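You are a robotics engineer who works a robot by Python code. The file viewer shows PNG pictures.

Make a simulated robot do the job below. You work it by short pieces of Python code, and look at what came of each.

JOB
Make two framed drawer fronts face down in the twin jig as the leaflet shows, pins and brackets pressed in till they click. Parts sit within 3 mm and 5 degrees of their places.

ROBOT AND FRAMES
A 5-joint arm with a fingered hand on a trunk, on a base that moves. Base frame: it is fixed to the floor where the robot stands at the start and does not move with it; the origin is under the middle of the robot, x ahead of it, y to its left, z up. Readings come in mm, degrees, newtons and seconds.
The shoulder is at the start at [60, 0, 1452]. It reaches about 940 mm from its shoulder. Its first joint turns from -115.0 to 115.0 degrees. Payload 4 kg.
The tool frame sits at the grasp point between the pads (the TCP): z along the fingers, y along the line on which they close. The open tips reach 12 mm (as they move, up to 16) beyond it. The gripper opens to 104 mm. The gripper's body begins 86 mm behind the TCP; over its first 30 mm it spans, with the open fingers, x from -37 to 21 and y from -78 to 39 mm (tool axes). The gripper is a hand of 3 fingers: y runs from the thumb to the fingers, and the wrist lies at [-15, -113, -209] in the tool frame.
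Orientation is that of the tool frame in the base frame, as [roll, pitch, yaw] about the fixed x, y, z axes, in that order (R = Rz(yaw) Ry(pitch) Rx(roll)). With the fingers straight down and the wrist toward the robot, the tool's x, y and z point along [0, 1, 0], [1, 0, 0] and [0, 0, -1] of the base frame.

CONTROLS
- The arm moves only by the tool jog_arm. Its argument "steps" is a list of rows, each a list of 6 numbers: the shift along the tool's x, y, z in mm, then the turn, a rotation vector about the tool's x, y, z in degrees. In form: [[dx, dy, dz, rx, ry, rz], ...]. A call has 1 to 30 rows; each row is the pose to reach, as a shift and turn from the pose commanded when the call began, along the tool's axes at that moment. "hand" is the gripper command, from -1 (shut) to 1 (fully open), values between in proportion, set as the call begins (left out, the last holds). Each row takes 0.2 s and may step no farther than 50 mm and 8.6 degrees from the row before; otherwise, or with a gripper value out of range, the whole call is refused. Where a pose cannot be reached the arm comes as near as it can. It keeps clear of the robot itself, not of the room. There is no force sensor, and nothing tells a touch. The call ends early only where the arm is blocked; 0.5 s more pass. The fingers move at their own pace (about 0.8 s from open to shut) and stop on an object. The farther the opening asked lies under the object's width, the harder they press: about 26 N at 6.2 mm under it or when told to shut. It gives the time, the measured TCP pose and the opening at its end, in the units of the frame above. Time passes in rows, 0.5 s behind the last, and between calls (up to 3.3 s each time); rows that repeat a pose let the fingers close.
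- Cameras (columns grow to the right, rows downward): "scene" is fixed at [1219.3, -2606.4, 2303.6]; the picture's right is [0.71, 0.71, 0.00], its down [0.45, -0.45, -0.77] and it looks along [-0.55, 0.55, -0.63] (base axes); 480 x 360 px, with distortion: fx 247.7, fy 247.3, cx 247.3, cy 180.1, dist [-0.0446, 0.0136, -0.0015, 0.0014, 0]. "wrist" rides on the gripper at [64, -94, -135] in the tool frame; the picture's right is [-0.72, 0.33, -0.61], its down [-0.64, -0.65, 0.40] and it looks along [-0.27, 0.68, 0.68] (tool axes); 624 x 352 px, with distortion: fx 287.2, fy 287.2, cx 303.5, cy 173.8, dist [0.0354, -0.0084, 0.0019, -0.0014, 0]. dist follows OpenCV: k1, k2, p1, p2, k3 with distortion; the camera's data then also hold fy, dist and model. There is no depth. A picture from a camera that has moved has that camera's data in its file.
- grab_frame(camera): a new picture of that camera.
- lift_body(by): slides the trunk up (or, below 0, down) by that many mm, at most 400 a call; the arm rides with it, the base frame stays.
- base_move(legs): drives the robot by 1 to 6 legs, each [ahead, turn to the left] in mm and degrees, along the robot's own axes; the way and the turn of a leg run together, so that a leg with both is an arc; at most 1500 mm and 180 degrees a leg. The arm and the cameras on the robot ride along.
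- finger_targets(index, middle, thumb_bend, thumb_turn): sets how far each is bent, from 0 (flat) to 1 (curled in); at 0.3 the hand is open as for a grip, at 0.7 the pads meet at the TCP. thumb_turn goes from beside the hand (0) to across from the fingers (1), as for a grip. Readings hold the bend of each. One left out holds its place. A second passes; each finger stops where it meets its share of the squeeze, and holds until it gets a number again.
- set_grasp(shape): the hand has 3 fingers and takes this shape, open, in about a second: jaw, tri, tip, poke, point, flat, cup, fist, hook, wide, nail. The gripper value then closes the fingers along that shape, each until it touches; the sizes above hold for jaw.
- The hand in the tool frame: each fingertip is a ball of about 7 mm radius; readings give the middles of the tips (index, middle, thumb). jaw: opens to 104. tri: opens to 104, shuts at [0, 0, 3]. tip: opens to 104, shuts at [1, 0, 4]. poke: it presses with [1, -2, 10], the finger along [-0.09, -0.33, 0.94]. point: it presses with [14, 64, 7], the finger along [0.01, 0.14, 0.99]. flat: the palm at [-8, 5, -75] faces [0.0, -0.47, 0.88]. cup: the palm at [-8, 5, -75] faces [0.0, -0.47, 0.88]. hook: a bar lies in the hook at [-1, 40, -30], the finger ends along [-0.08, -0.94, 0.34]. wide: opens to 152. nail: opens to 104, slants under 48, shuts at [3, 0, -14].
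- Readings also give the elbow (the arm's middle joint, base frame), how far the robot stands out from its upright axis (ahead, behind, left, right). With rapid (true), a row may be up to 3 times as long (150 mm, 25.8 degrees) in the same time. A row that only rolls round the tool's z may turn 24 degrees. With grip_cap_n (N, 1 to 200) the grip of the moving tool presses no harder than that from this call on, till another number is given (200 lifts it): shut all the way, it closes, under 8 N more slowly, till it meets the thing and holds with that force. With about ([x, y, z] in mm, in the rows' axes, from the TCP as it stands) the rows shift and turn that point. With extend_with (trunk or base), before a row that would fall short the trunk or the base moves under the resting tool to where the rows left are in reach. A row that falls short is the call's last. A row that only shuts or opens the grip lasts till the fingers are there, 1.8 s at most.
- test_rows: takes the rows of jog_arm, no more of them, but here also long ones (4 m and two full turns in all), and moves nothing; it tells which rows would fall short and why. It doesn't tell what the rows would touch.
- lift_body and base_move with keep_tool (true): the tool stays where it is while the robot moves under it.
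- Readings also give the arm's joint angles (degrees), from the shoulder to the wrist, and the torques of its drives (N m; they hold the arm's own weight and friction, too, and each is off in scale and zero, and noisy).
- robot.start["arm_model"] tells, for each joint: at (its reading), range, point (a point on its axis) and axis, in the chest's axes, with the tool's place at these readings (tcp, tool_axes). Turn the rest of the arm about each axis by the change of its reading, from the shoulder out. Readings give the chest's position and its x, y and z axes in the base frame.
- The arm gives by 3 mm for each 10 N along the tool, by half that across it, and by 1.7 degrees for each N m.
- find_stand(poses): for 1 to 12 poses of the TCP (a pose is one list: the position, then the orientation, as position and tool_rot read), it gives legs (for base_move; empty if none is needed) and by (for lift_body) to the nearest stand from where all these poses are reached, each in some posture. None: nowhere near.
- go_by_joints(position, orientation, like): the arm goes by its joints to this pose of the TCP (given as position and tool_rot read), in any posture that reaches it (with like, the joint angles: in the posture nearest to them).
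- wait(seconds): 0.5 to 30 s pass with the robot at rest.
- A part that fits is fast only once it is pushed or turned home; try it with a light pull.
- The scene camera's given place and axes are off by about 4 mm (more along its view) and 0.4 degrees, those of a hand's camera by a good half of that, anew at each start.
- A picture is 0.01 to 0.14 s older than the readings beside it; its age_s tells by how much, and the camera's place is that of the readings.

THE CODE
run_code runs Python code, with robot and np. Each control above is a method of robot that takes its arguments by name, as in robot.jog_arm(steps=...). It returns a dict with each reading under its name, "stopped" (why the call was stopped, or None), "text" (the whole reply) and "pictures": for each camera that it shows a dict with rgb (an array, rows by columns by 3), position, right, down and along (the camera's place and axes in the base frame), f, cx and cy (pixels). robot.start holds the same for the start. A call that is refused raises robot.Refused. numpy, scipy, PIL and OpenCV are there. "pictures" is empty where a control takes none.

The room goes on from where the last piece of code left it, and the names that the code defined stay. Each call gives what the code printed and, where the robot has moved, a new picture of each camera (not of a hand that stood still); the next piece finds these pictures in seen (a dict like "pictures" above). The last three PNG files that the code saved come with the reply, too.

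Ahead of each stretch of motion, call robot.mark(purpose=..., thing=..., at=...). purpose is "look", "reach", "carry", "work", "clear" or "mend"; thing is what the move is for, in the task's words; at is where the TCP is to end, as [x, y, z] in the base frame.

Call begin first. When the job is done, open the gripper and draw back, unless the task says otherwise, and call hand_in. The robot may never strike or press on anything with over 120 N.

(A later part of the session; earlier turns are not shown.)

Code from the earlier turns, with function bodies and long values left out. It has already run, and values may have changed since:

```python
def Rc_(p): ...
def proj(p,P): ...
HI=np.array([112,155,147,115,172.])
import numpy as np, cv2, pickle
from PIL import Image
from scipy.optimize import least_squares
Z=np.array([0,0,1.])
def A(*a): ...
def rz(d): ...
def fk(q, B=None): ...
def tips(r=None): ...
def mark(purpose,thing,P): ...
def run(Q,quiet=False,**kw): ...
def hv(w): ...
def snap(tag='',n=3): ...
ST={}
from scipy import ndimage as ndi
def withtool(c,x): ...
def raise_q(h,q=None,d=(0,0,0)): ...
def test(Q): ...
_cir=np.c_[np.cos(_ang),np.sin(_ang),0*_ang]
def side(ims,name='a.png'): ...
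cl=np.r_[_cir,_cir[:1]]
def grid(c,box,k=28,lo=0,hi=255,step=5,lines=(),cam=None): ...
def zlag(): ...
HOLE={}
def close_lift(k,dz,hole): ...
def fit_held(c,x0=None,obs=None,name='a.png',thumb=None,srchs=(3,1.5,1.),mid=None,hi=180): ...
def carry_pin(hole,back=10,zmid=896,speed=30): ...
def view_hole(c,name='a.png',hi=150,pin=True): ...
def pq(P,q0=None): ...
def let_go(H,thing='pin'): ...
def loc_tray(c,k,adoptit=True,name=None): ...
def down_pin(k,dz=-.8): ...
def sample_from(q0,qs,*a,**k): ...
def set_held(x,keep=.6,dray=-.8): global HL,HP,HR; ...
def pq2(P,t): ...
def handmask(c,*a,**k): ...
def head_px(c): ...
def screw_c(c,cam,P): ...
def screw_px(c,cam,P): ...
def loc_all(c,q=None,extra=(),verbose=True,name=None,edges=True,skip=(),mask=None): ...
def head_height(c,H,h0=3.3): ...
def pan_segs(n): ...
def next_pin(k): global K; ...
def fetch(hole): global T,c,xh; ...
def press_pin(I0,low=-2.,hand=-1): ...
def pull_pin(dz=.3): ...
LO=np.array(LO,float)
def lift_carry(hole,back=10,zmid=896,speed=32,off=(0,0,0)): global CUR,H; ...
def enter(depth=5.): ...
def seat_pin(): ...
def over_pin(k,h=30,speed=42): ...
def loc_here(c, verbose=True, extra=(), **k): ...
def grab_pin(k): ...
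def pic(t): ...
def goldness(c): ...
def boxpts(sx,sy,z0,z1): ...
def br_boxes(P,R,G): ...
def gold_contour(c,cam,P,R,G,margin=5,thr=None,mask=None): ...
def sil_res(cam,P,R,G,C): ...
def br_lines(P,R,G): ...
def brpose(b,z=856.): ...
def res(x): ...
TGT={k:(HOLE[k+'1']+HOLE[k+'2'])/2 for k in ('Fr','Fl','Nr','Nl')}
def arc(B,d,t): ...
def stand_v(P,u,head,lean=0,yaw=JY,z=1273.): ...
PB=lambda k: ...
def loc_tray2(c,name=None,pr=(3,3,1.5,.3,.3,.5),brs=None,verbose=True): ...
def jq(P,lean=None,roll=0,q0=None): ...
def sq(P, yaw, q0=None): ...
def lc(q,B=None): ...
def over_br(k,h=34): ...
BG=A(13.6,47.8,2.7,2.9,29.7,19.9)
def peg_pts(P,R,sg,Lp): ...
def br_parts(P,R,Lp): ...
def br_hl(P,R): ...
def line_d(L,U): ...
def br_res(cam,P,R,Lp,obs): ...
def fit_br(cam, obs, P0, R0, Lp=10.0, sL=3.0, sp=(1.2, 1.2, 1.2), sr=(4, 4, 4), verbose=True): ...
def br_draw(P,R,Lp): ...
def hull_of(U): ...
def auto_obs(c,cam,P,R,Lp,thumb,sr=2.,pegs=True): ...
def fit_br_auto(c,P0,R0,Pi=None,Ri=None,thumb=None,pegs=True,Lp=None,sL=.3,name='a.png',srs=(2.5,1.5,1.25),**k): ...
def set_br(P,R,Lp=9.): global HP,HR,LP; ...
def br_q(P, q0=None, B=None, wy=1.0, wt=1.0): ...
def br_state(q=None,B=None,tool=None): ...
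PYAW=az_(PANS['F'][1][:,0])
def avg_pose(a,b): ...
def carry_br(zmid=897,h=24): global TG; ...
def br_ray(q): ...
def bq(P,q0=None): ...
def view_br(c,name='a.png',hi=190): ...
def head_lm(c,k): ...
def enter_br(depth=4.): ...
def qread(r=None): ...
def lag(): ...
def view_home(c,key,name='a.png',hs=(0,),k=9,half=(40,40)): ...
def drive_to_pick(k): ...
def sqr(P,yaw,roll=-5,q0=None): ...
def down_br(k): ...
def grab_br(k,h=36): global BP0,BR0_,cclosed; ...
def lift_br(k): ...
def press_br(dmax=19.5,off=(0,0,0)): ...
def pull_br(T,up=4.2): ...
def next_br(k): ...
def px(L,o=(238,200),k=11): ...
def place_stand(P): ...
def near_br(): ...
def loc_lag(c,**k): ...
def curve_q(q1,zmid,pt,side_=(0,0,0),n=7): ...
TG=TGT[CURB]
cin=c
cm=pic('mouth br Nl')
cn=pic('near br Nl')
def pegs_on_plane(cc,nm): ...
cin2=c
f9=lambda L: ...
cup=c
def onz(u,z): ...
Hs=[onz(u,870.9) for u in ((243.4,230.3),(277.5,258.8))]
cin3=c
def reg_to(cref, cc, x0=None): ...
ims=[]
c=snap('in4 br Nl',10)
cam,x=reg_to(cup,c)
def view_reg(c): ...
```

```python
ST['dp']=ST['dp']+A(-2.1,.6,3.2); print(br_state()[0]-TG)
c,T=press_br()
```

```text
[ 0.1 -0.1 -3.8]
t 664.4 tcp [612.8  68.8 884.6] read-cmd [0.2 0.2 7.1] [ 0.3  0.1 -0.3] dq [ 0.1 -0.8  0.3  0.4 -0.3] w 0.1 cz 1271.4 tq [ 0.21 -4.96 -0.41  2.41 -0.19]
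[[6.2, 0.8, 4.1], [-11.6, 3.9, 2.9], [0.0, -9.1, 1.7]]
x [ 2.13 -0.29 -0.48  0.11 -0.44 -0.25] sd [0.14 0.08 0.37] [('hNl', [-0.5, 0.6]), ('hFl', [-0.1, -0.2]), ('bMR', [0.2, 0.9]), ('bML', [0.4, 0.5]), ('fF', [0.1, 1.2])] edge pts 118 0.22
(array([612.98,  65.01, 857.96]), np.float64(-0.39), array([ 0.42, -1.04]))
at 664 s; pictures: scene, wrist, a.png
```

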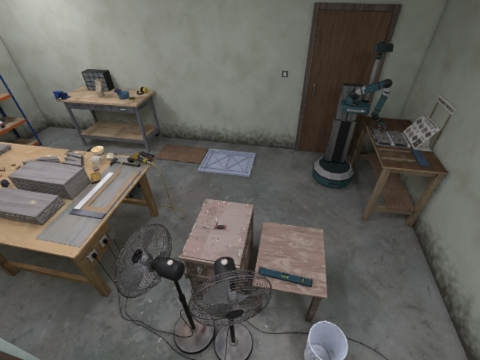

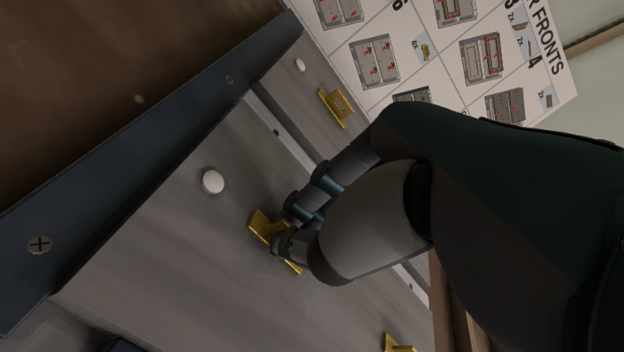

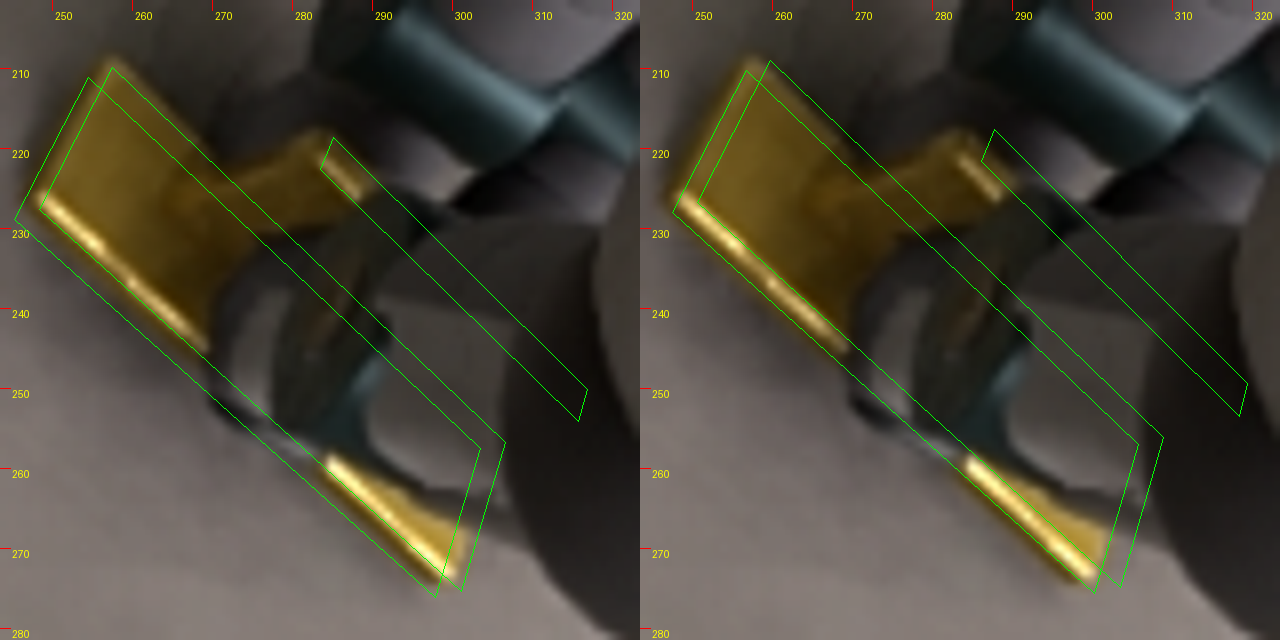

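```python
run([bq(TG-Z*d_) for d_ in (14.5,10.5,6.8)]); print(tips().tolist())
c=snap('pull br Nl',8); T=loc_lag(c); cam,x=reg_to(cup,c); c['camreg']=cam
Tg=(Hs[0]+Hs[1])/2; ims=[]
for h in (0,2):
    L=br_lines(Tg+Z*h,rz(PYAW),BG); ims.append(grid(c,(240,200,320,280),8,0,190,step=10,lines=L[:2]+L[3:],cam=cam))
side(ims,'a.png')
```

```text
t 665.3 tcp [612.   69.  886.2] read-cmd [-0.5  0.4 -4. ] [ 0.4  0.5 -0.2] dq [ 0.1  0.9 -0.6 -0.1 -0.3] w 0.1 cz 1271.3 tq [ -0.16 -16.97  -2.37  -1.19   0.04]
[[6.2, 0.8, 4.1], [-11.6, 3.9, 2.9], [0.0, -9.1, 1.7]]
x [ 1.82 -0.47 -0.25  0.16 -0.09 -0.22] sd [0.14 0.08 0.36] [('hNl', [-0.4, 0.5]), ('hFl', [-0.1, -0.1]), ('bMR', [0.3, 0.8]), ('bML', [0.5, 0.4]), ('fF', [0.3, 0.8])] edge pts 118 0.26
11954 [-0.6   0.13  0.5   0.06  0.02  0.02] 0.56
at 665 s; pictures: scene, wrist, a.png
```

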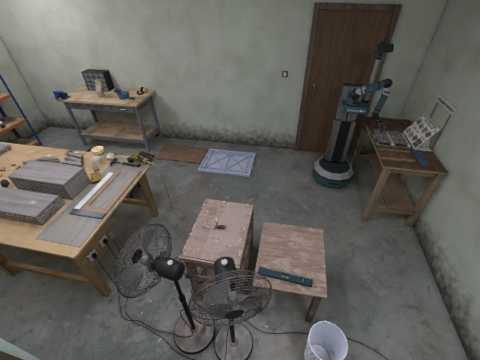

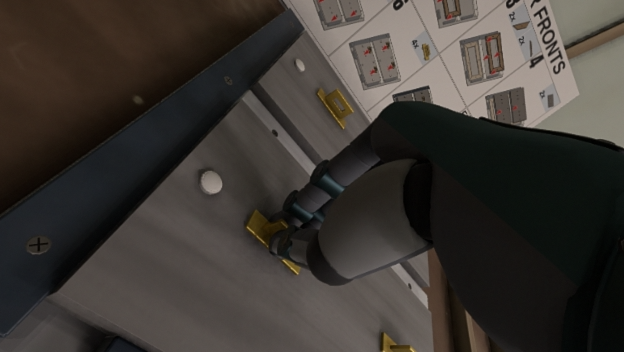

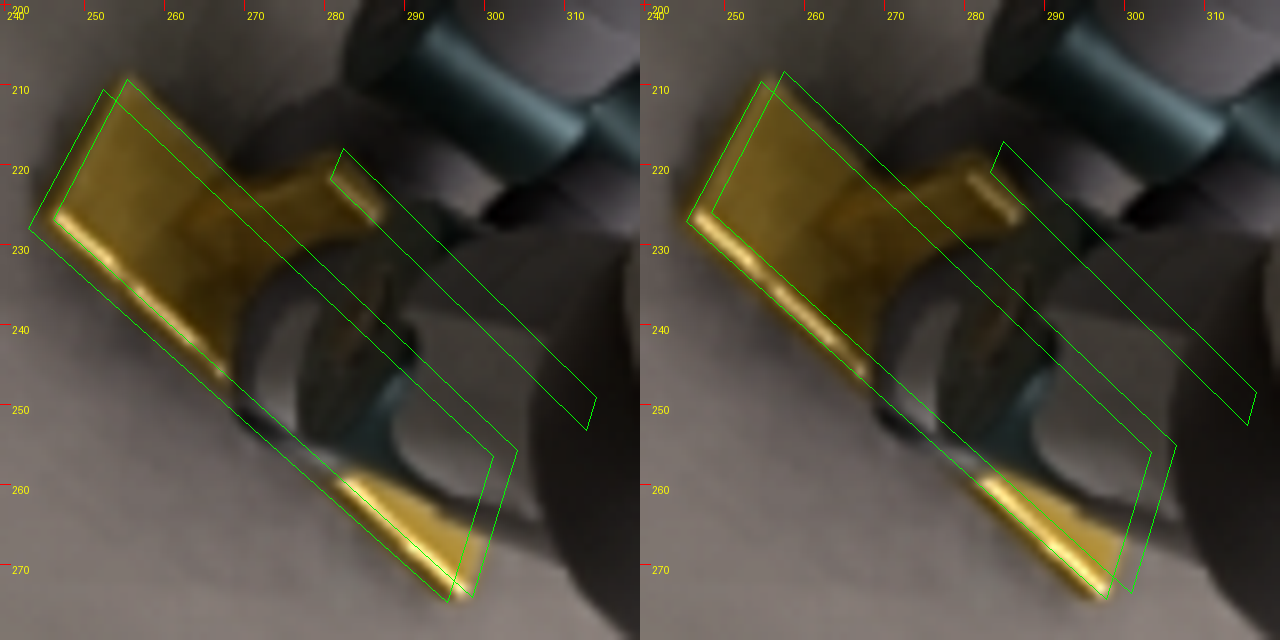

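```python
cop=pic('over br0'); mk=ndi.binary_dilation(handmask(cop),iterations=8)
parts={**{k:HOLE[k]+Z*3 for k in ('Nl','Nr','Nf','Nb','Fl','Fr','Ff','Fb')},**{'B'+k+str(s):TGT[k]+A(0,s*24,3) for k in TGT for s in (1,-1)}}
best=[]
for u in (480,520,560,600):
  for v in (60,100,140,180):
    for z in (1000,1040,1080,1120):
      for roll in (-5,5,15,25):
        for lean in (-10,0,8):
            def res(q):
                p,R=fk(q); return np.r_[(p-A(u,v,z))*5,np.degrees(np.arcsin(-R[2,0]))-lean,np.degrees(np.arcsin(-R[2,1]))-roll]
            o=least_squares(res,np.clip(ST['q'],LO+.01,HI-.01),bounds=(LO,HI),max_nfev=30)
            if np.abs(o.fun).max()>.5: continue
            q=o.x
            if min((q-LO).min(),(HI-q).min())<4: continue
            cc={**cop,'tool':fk(q)}; cam=withtool(cc,np.zeros(6)); P=np.array(list(parts.values())); Q_=(P-cam['position'])@Rc_(cam).T; U=proj(cam,P)
            ok=[(Q_[i,2]>30 and np.hypot(*Q_[i,:2])<1.25*Q_[i,2] and 10<U[i,0]<614 and 10<U[i,1]<342 and not mk[int(U[i,1]),int(U[i,0])]) for i in range(len(P))]
            best.append((sum(ok),-np.abs(q-ST['q']).sum(),u,v,z,roll,lean,q,[k for k,o_ in zip(parts,ok) if not o_]))
best.sort(key=lambda b:b[:2],reverse=True)
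for b in best[:12]: print(b[0],round(b[1]),b[2:7],b[7].round(0),b[8])
print(len(best),LO,HI)
```

```text
13 -94 (600, 60, 1080, 5, 8) [-78.  11. 141.  -5. -14.] ['Fr', 'BFr1', 'BFr-1']
13 -108 (600, 60, 1120, 5, 8) [-78.   5. 140.   3. -14.] ['Fr', 'BFr1', 'BFr-1']
12 -159 (600, 60, 1040, 25, -10) [-74.  21. 132.  12.  43.] ['Nr', 'Nf', 'BNr1', 'BNr-1']
12 -168 (560, 60, 1120, 15, -10) [-73.   1. 142.  13.  27.] ['Nr', 'Nf', 'BNr1', 'BNr-1']
12 -172 (600, 60, 1080, 25, -10) [-74.  15. 132.  18.  43.] ['Nr', 'Nf', 'BNr1', 'BNr-1']
12 -176 (560, 60, 1080, 25, -10) [-72.  10. 139.  16.  43.] ['Nr', 'Nf', 'BNr1', 'BNr-1']
12 -186 (600, 60, 1120, 25, -10) [-74.   9. 131.  25.  43.] ['Nr', 'Nf', 'BNr1', 'BNr-1']
12 -188 (560, 60, 1120, 25, -10) [-72.   4. 138.  24.  43.] ['Nr', 'Nf', 'BNr1', 'BNr-1']
11 -141 (520, 60, 1080, 25, 0) [-74.   8. 140.  20.   3.] ['Nr', 'Nf', 'Fr', 'BNr1', 'BNr-1']
11 -153 (520, 60, 1120, 25, 0) [-74.   2. 138.  28.   3.] ['Nr', 'Nf', 'Fr', 'BNr1', 'BNr-1']
11 -162 (560, 60, 1040, 25, -10) [-72.  17. 140.   8.  43.] ['Nr', 'Nf', 'Fb', 'BNr1', 'BNr-1']
11 -171 (560, 100, 1080, 25, -10) [-79.   9. 140.  15.  43.] ['Nr', 'Nf', 'BNr1', 'BNr-1', 'BNl-1']
254 [-112.1  -18.     2.  -115.  -172. ] [112. 155. 147. 115. 172.]
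at 665 s; pictures: none, as the robot has not moved
```

```python
qe=best[0][7]; Q0=[raise_q(1),raise_q(14),raise_q(38)]
Q=Q0+list(sample_from(Q0[-1],[qe],45,7.5,14)) if False else None
n=7; Q=Q0+[Q0[-1]+(qe-Q0[-1])*t for t in np.linspace(0,1,n+1)[1:]]
for q in Q: print(fk(q)[0].round(0),q.round(0))
r=test(Q); assert 'every row' in r['text']
mark('clear','bracket',fk(qe)[0]); run(Q[:3],hand=hv(26)); run(Q[3:],hand=1.0)
c=snap('final',10)
Image.fromarray(np.clip(c['rgb'].astype(float)*1.35,0,255).astype(np.uint8)).resize((1560,880),Image.LANCZOS).save('a.png')
```

```text
[613.  69. 891.] [-80.  52. 136. -50. -13.]
[613.  69. 904.] [-80.  50. 137. -49. -13.]
[613.  69. 928.] [-80.  45. 139. -46. -13.]
[617.  66. 949.] [-80.  40. 140. -40. -13.]
[619.  64. 970.] [-79.  35. 140. -34. -13.]
[619.  63. 991.] [-79.  30. 140. -28. -13.]
[ 618.   61. 1013.] [-79.  26. 140. -22. -13.]
[ 614.   60. 1036.] [-79.  21. 140. -17. -14.]
[ 608.   60. 1058.] [-79.  16. 141. -11. -14.]
[ 600.   60. 1080.] [-78.  11. 141.  -5. -14.]
every row is in reach
fingertips at the last pose, as now bent (base frame): [[463.0, 391.0, 1073.0], [474.0, 377.0, 1077.0], [457.0, 381.0, 1077.0]]
t 666.4 tcp [613.4  69.  927.1] read-cmd [ 0.8  0.4 -1.1] [ 0.3  0.4 -0.1] dq [ 0.1  0.7 -0.5 -0.1 -0.4] w 23.4 cz 1271.7 tq [  0.33 -14.36  -2.26  -0.52   0.05]
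t 668.4 tcp [ 602.5   61.  1078.4] read-cmd [ 2.5  1.  -1.6] [0.5 0.5 0. ] dq [ 0.   0.8 -0.2 -0.5 -0.4] w 102.4 cz 1271.7 tq [ 0.13 -9.05 -7.62 -0.26  0.07]
at 668 s; pictures: scene, wrist, a.png
```

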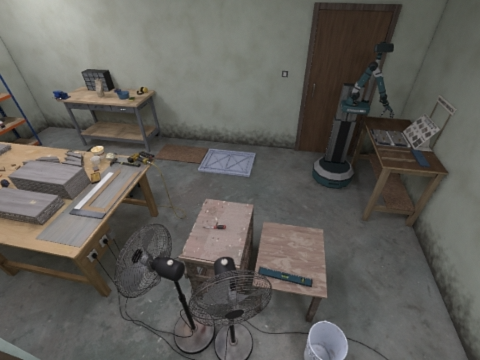

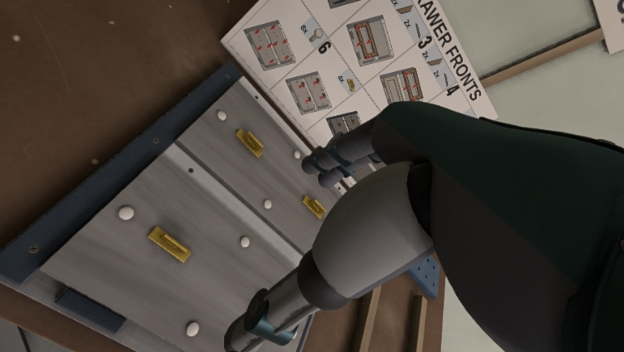

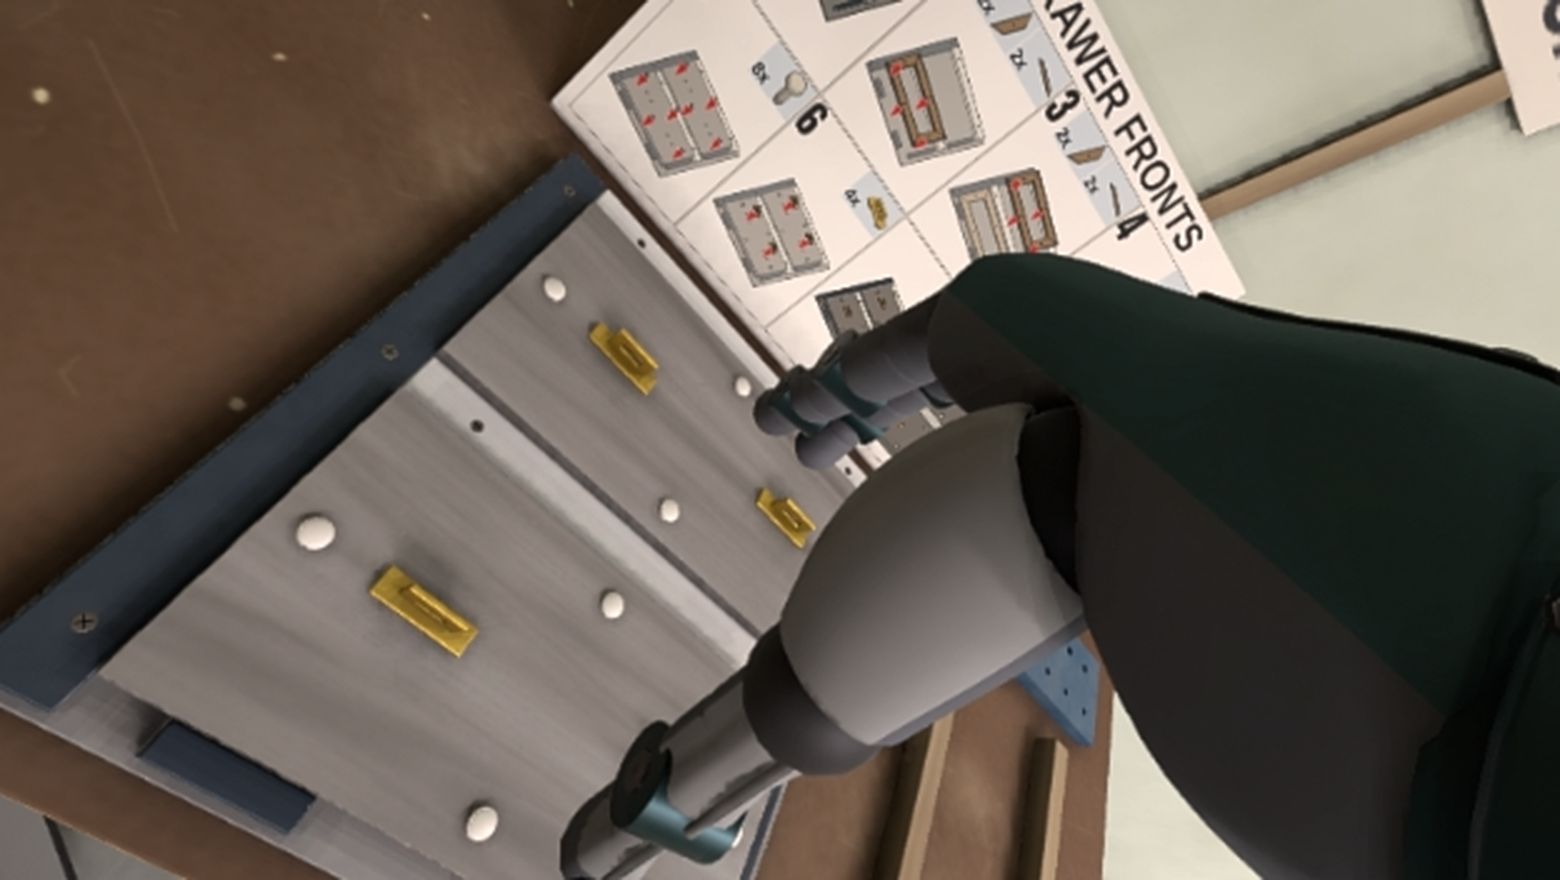

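```python
ST['dp']=ST['dp']+A(2.1,-.6,-1.)
T=loc_here(c); cam=withtool(c,np.zeros(6))
def tile(cc,cam,key,k=7,h=24):
    Tg=TGT[key]; u=proj(cam,Tg+Z*6)[0].round().astype(int); u[1]=min(u[1],352-h); L=br_lines(Tg,rz(PYAW),BG)
    return grid(cc,(u[0]-h,u[1]-h,u[0]+h,u[1]+h),k,0,190,step=20,lines=[L[1],L[3]],cam=cam)
cN=pic('clear br Nr'); 
ims=[tile(c,cam,k) for k in ('Nl','Fl','Fr')]
ch=pic('hover br Nl'); ims.append(tile(ch,withtool(ch,np.zeros(6)),'Nr'))
side(ims,'a.png')
ims=[]
for k in ('Nl','Nf','Nb','Fl','Ff','Fb'):
    u=proj(cam,HOLE[k]+Z*3)[0].round().astype(int); ims.append(grid(c,(u[0]-13,u[1]-13,u[0]+13,u[1]+13),8,0,230,step=20,lines=[HOLE[k]+Z*2.8+_cir*6.55],cam=cam))
side(ims,'b.png')
Image.fromarray(np.clip(cN['rgb'].astype(float)*1.35,0,255).astype(np.uint8)).resize((1248,704),Image.LANCZOS).save('c.png')
```

```text
x [-0.93  1.24 -0.44  0.16 -0.11  0.02] sd [0.64 0.83 0.62] [('hNl', [-0.4, -0.1]), ('hNf', [0.1, 0.5]), ('hNb', [-0.0, -0.1]), ('hFf', [-0.0, -0.5]), ('hFl', [-0.0, -0.4]), ('bML', [0.3, 0.0])] edge pts 122 0.25
at 668 s; pictures: a.png, b.png, c.png
```

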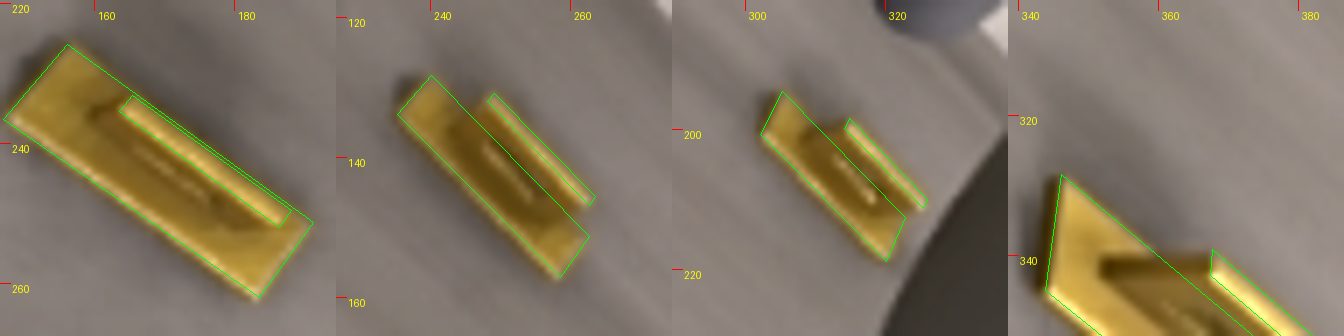

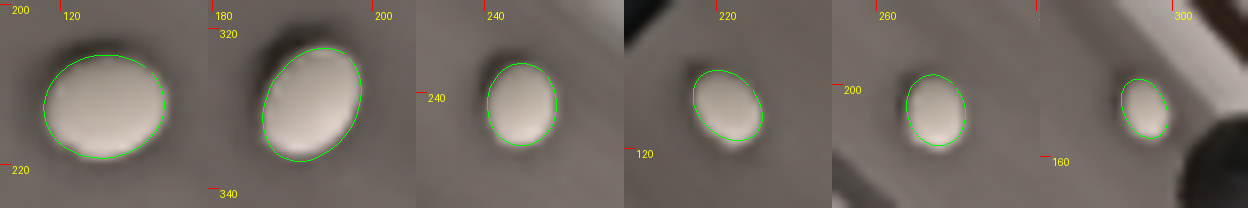

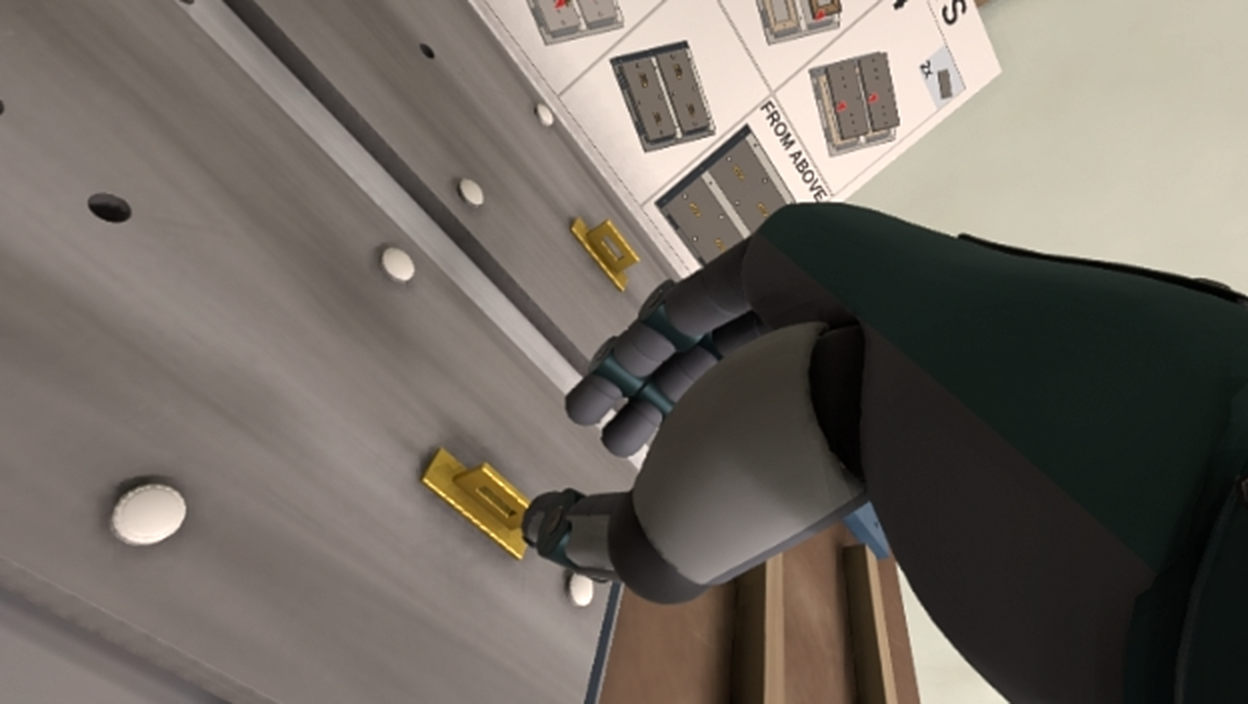

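Request:
hand_in()

```text
Handed in.
```

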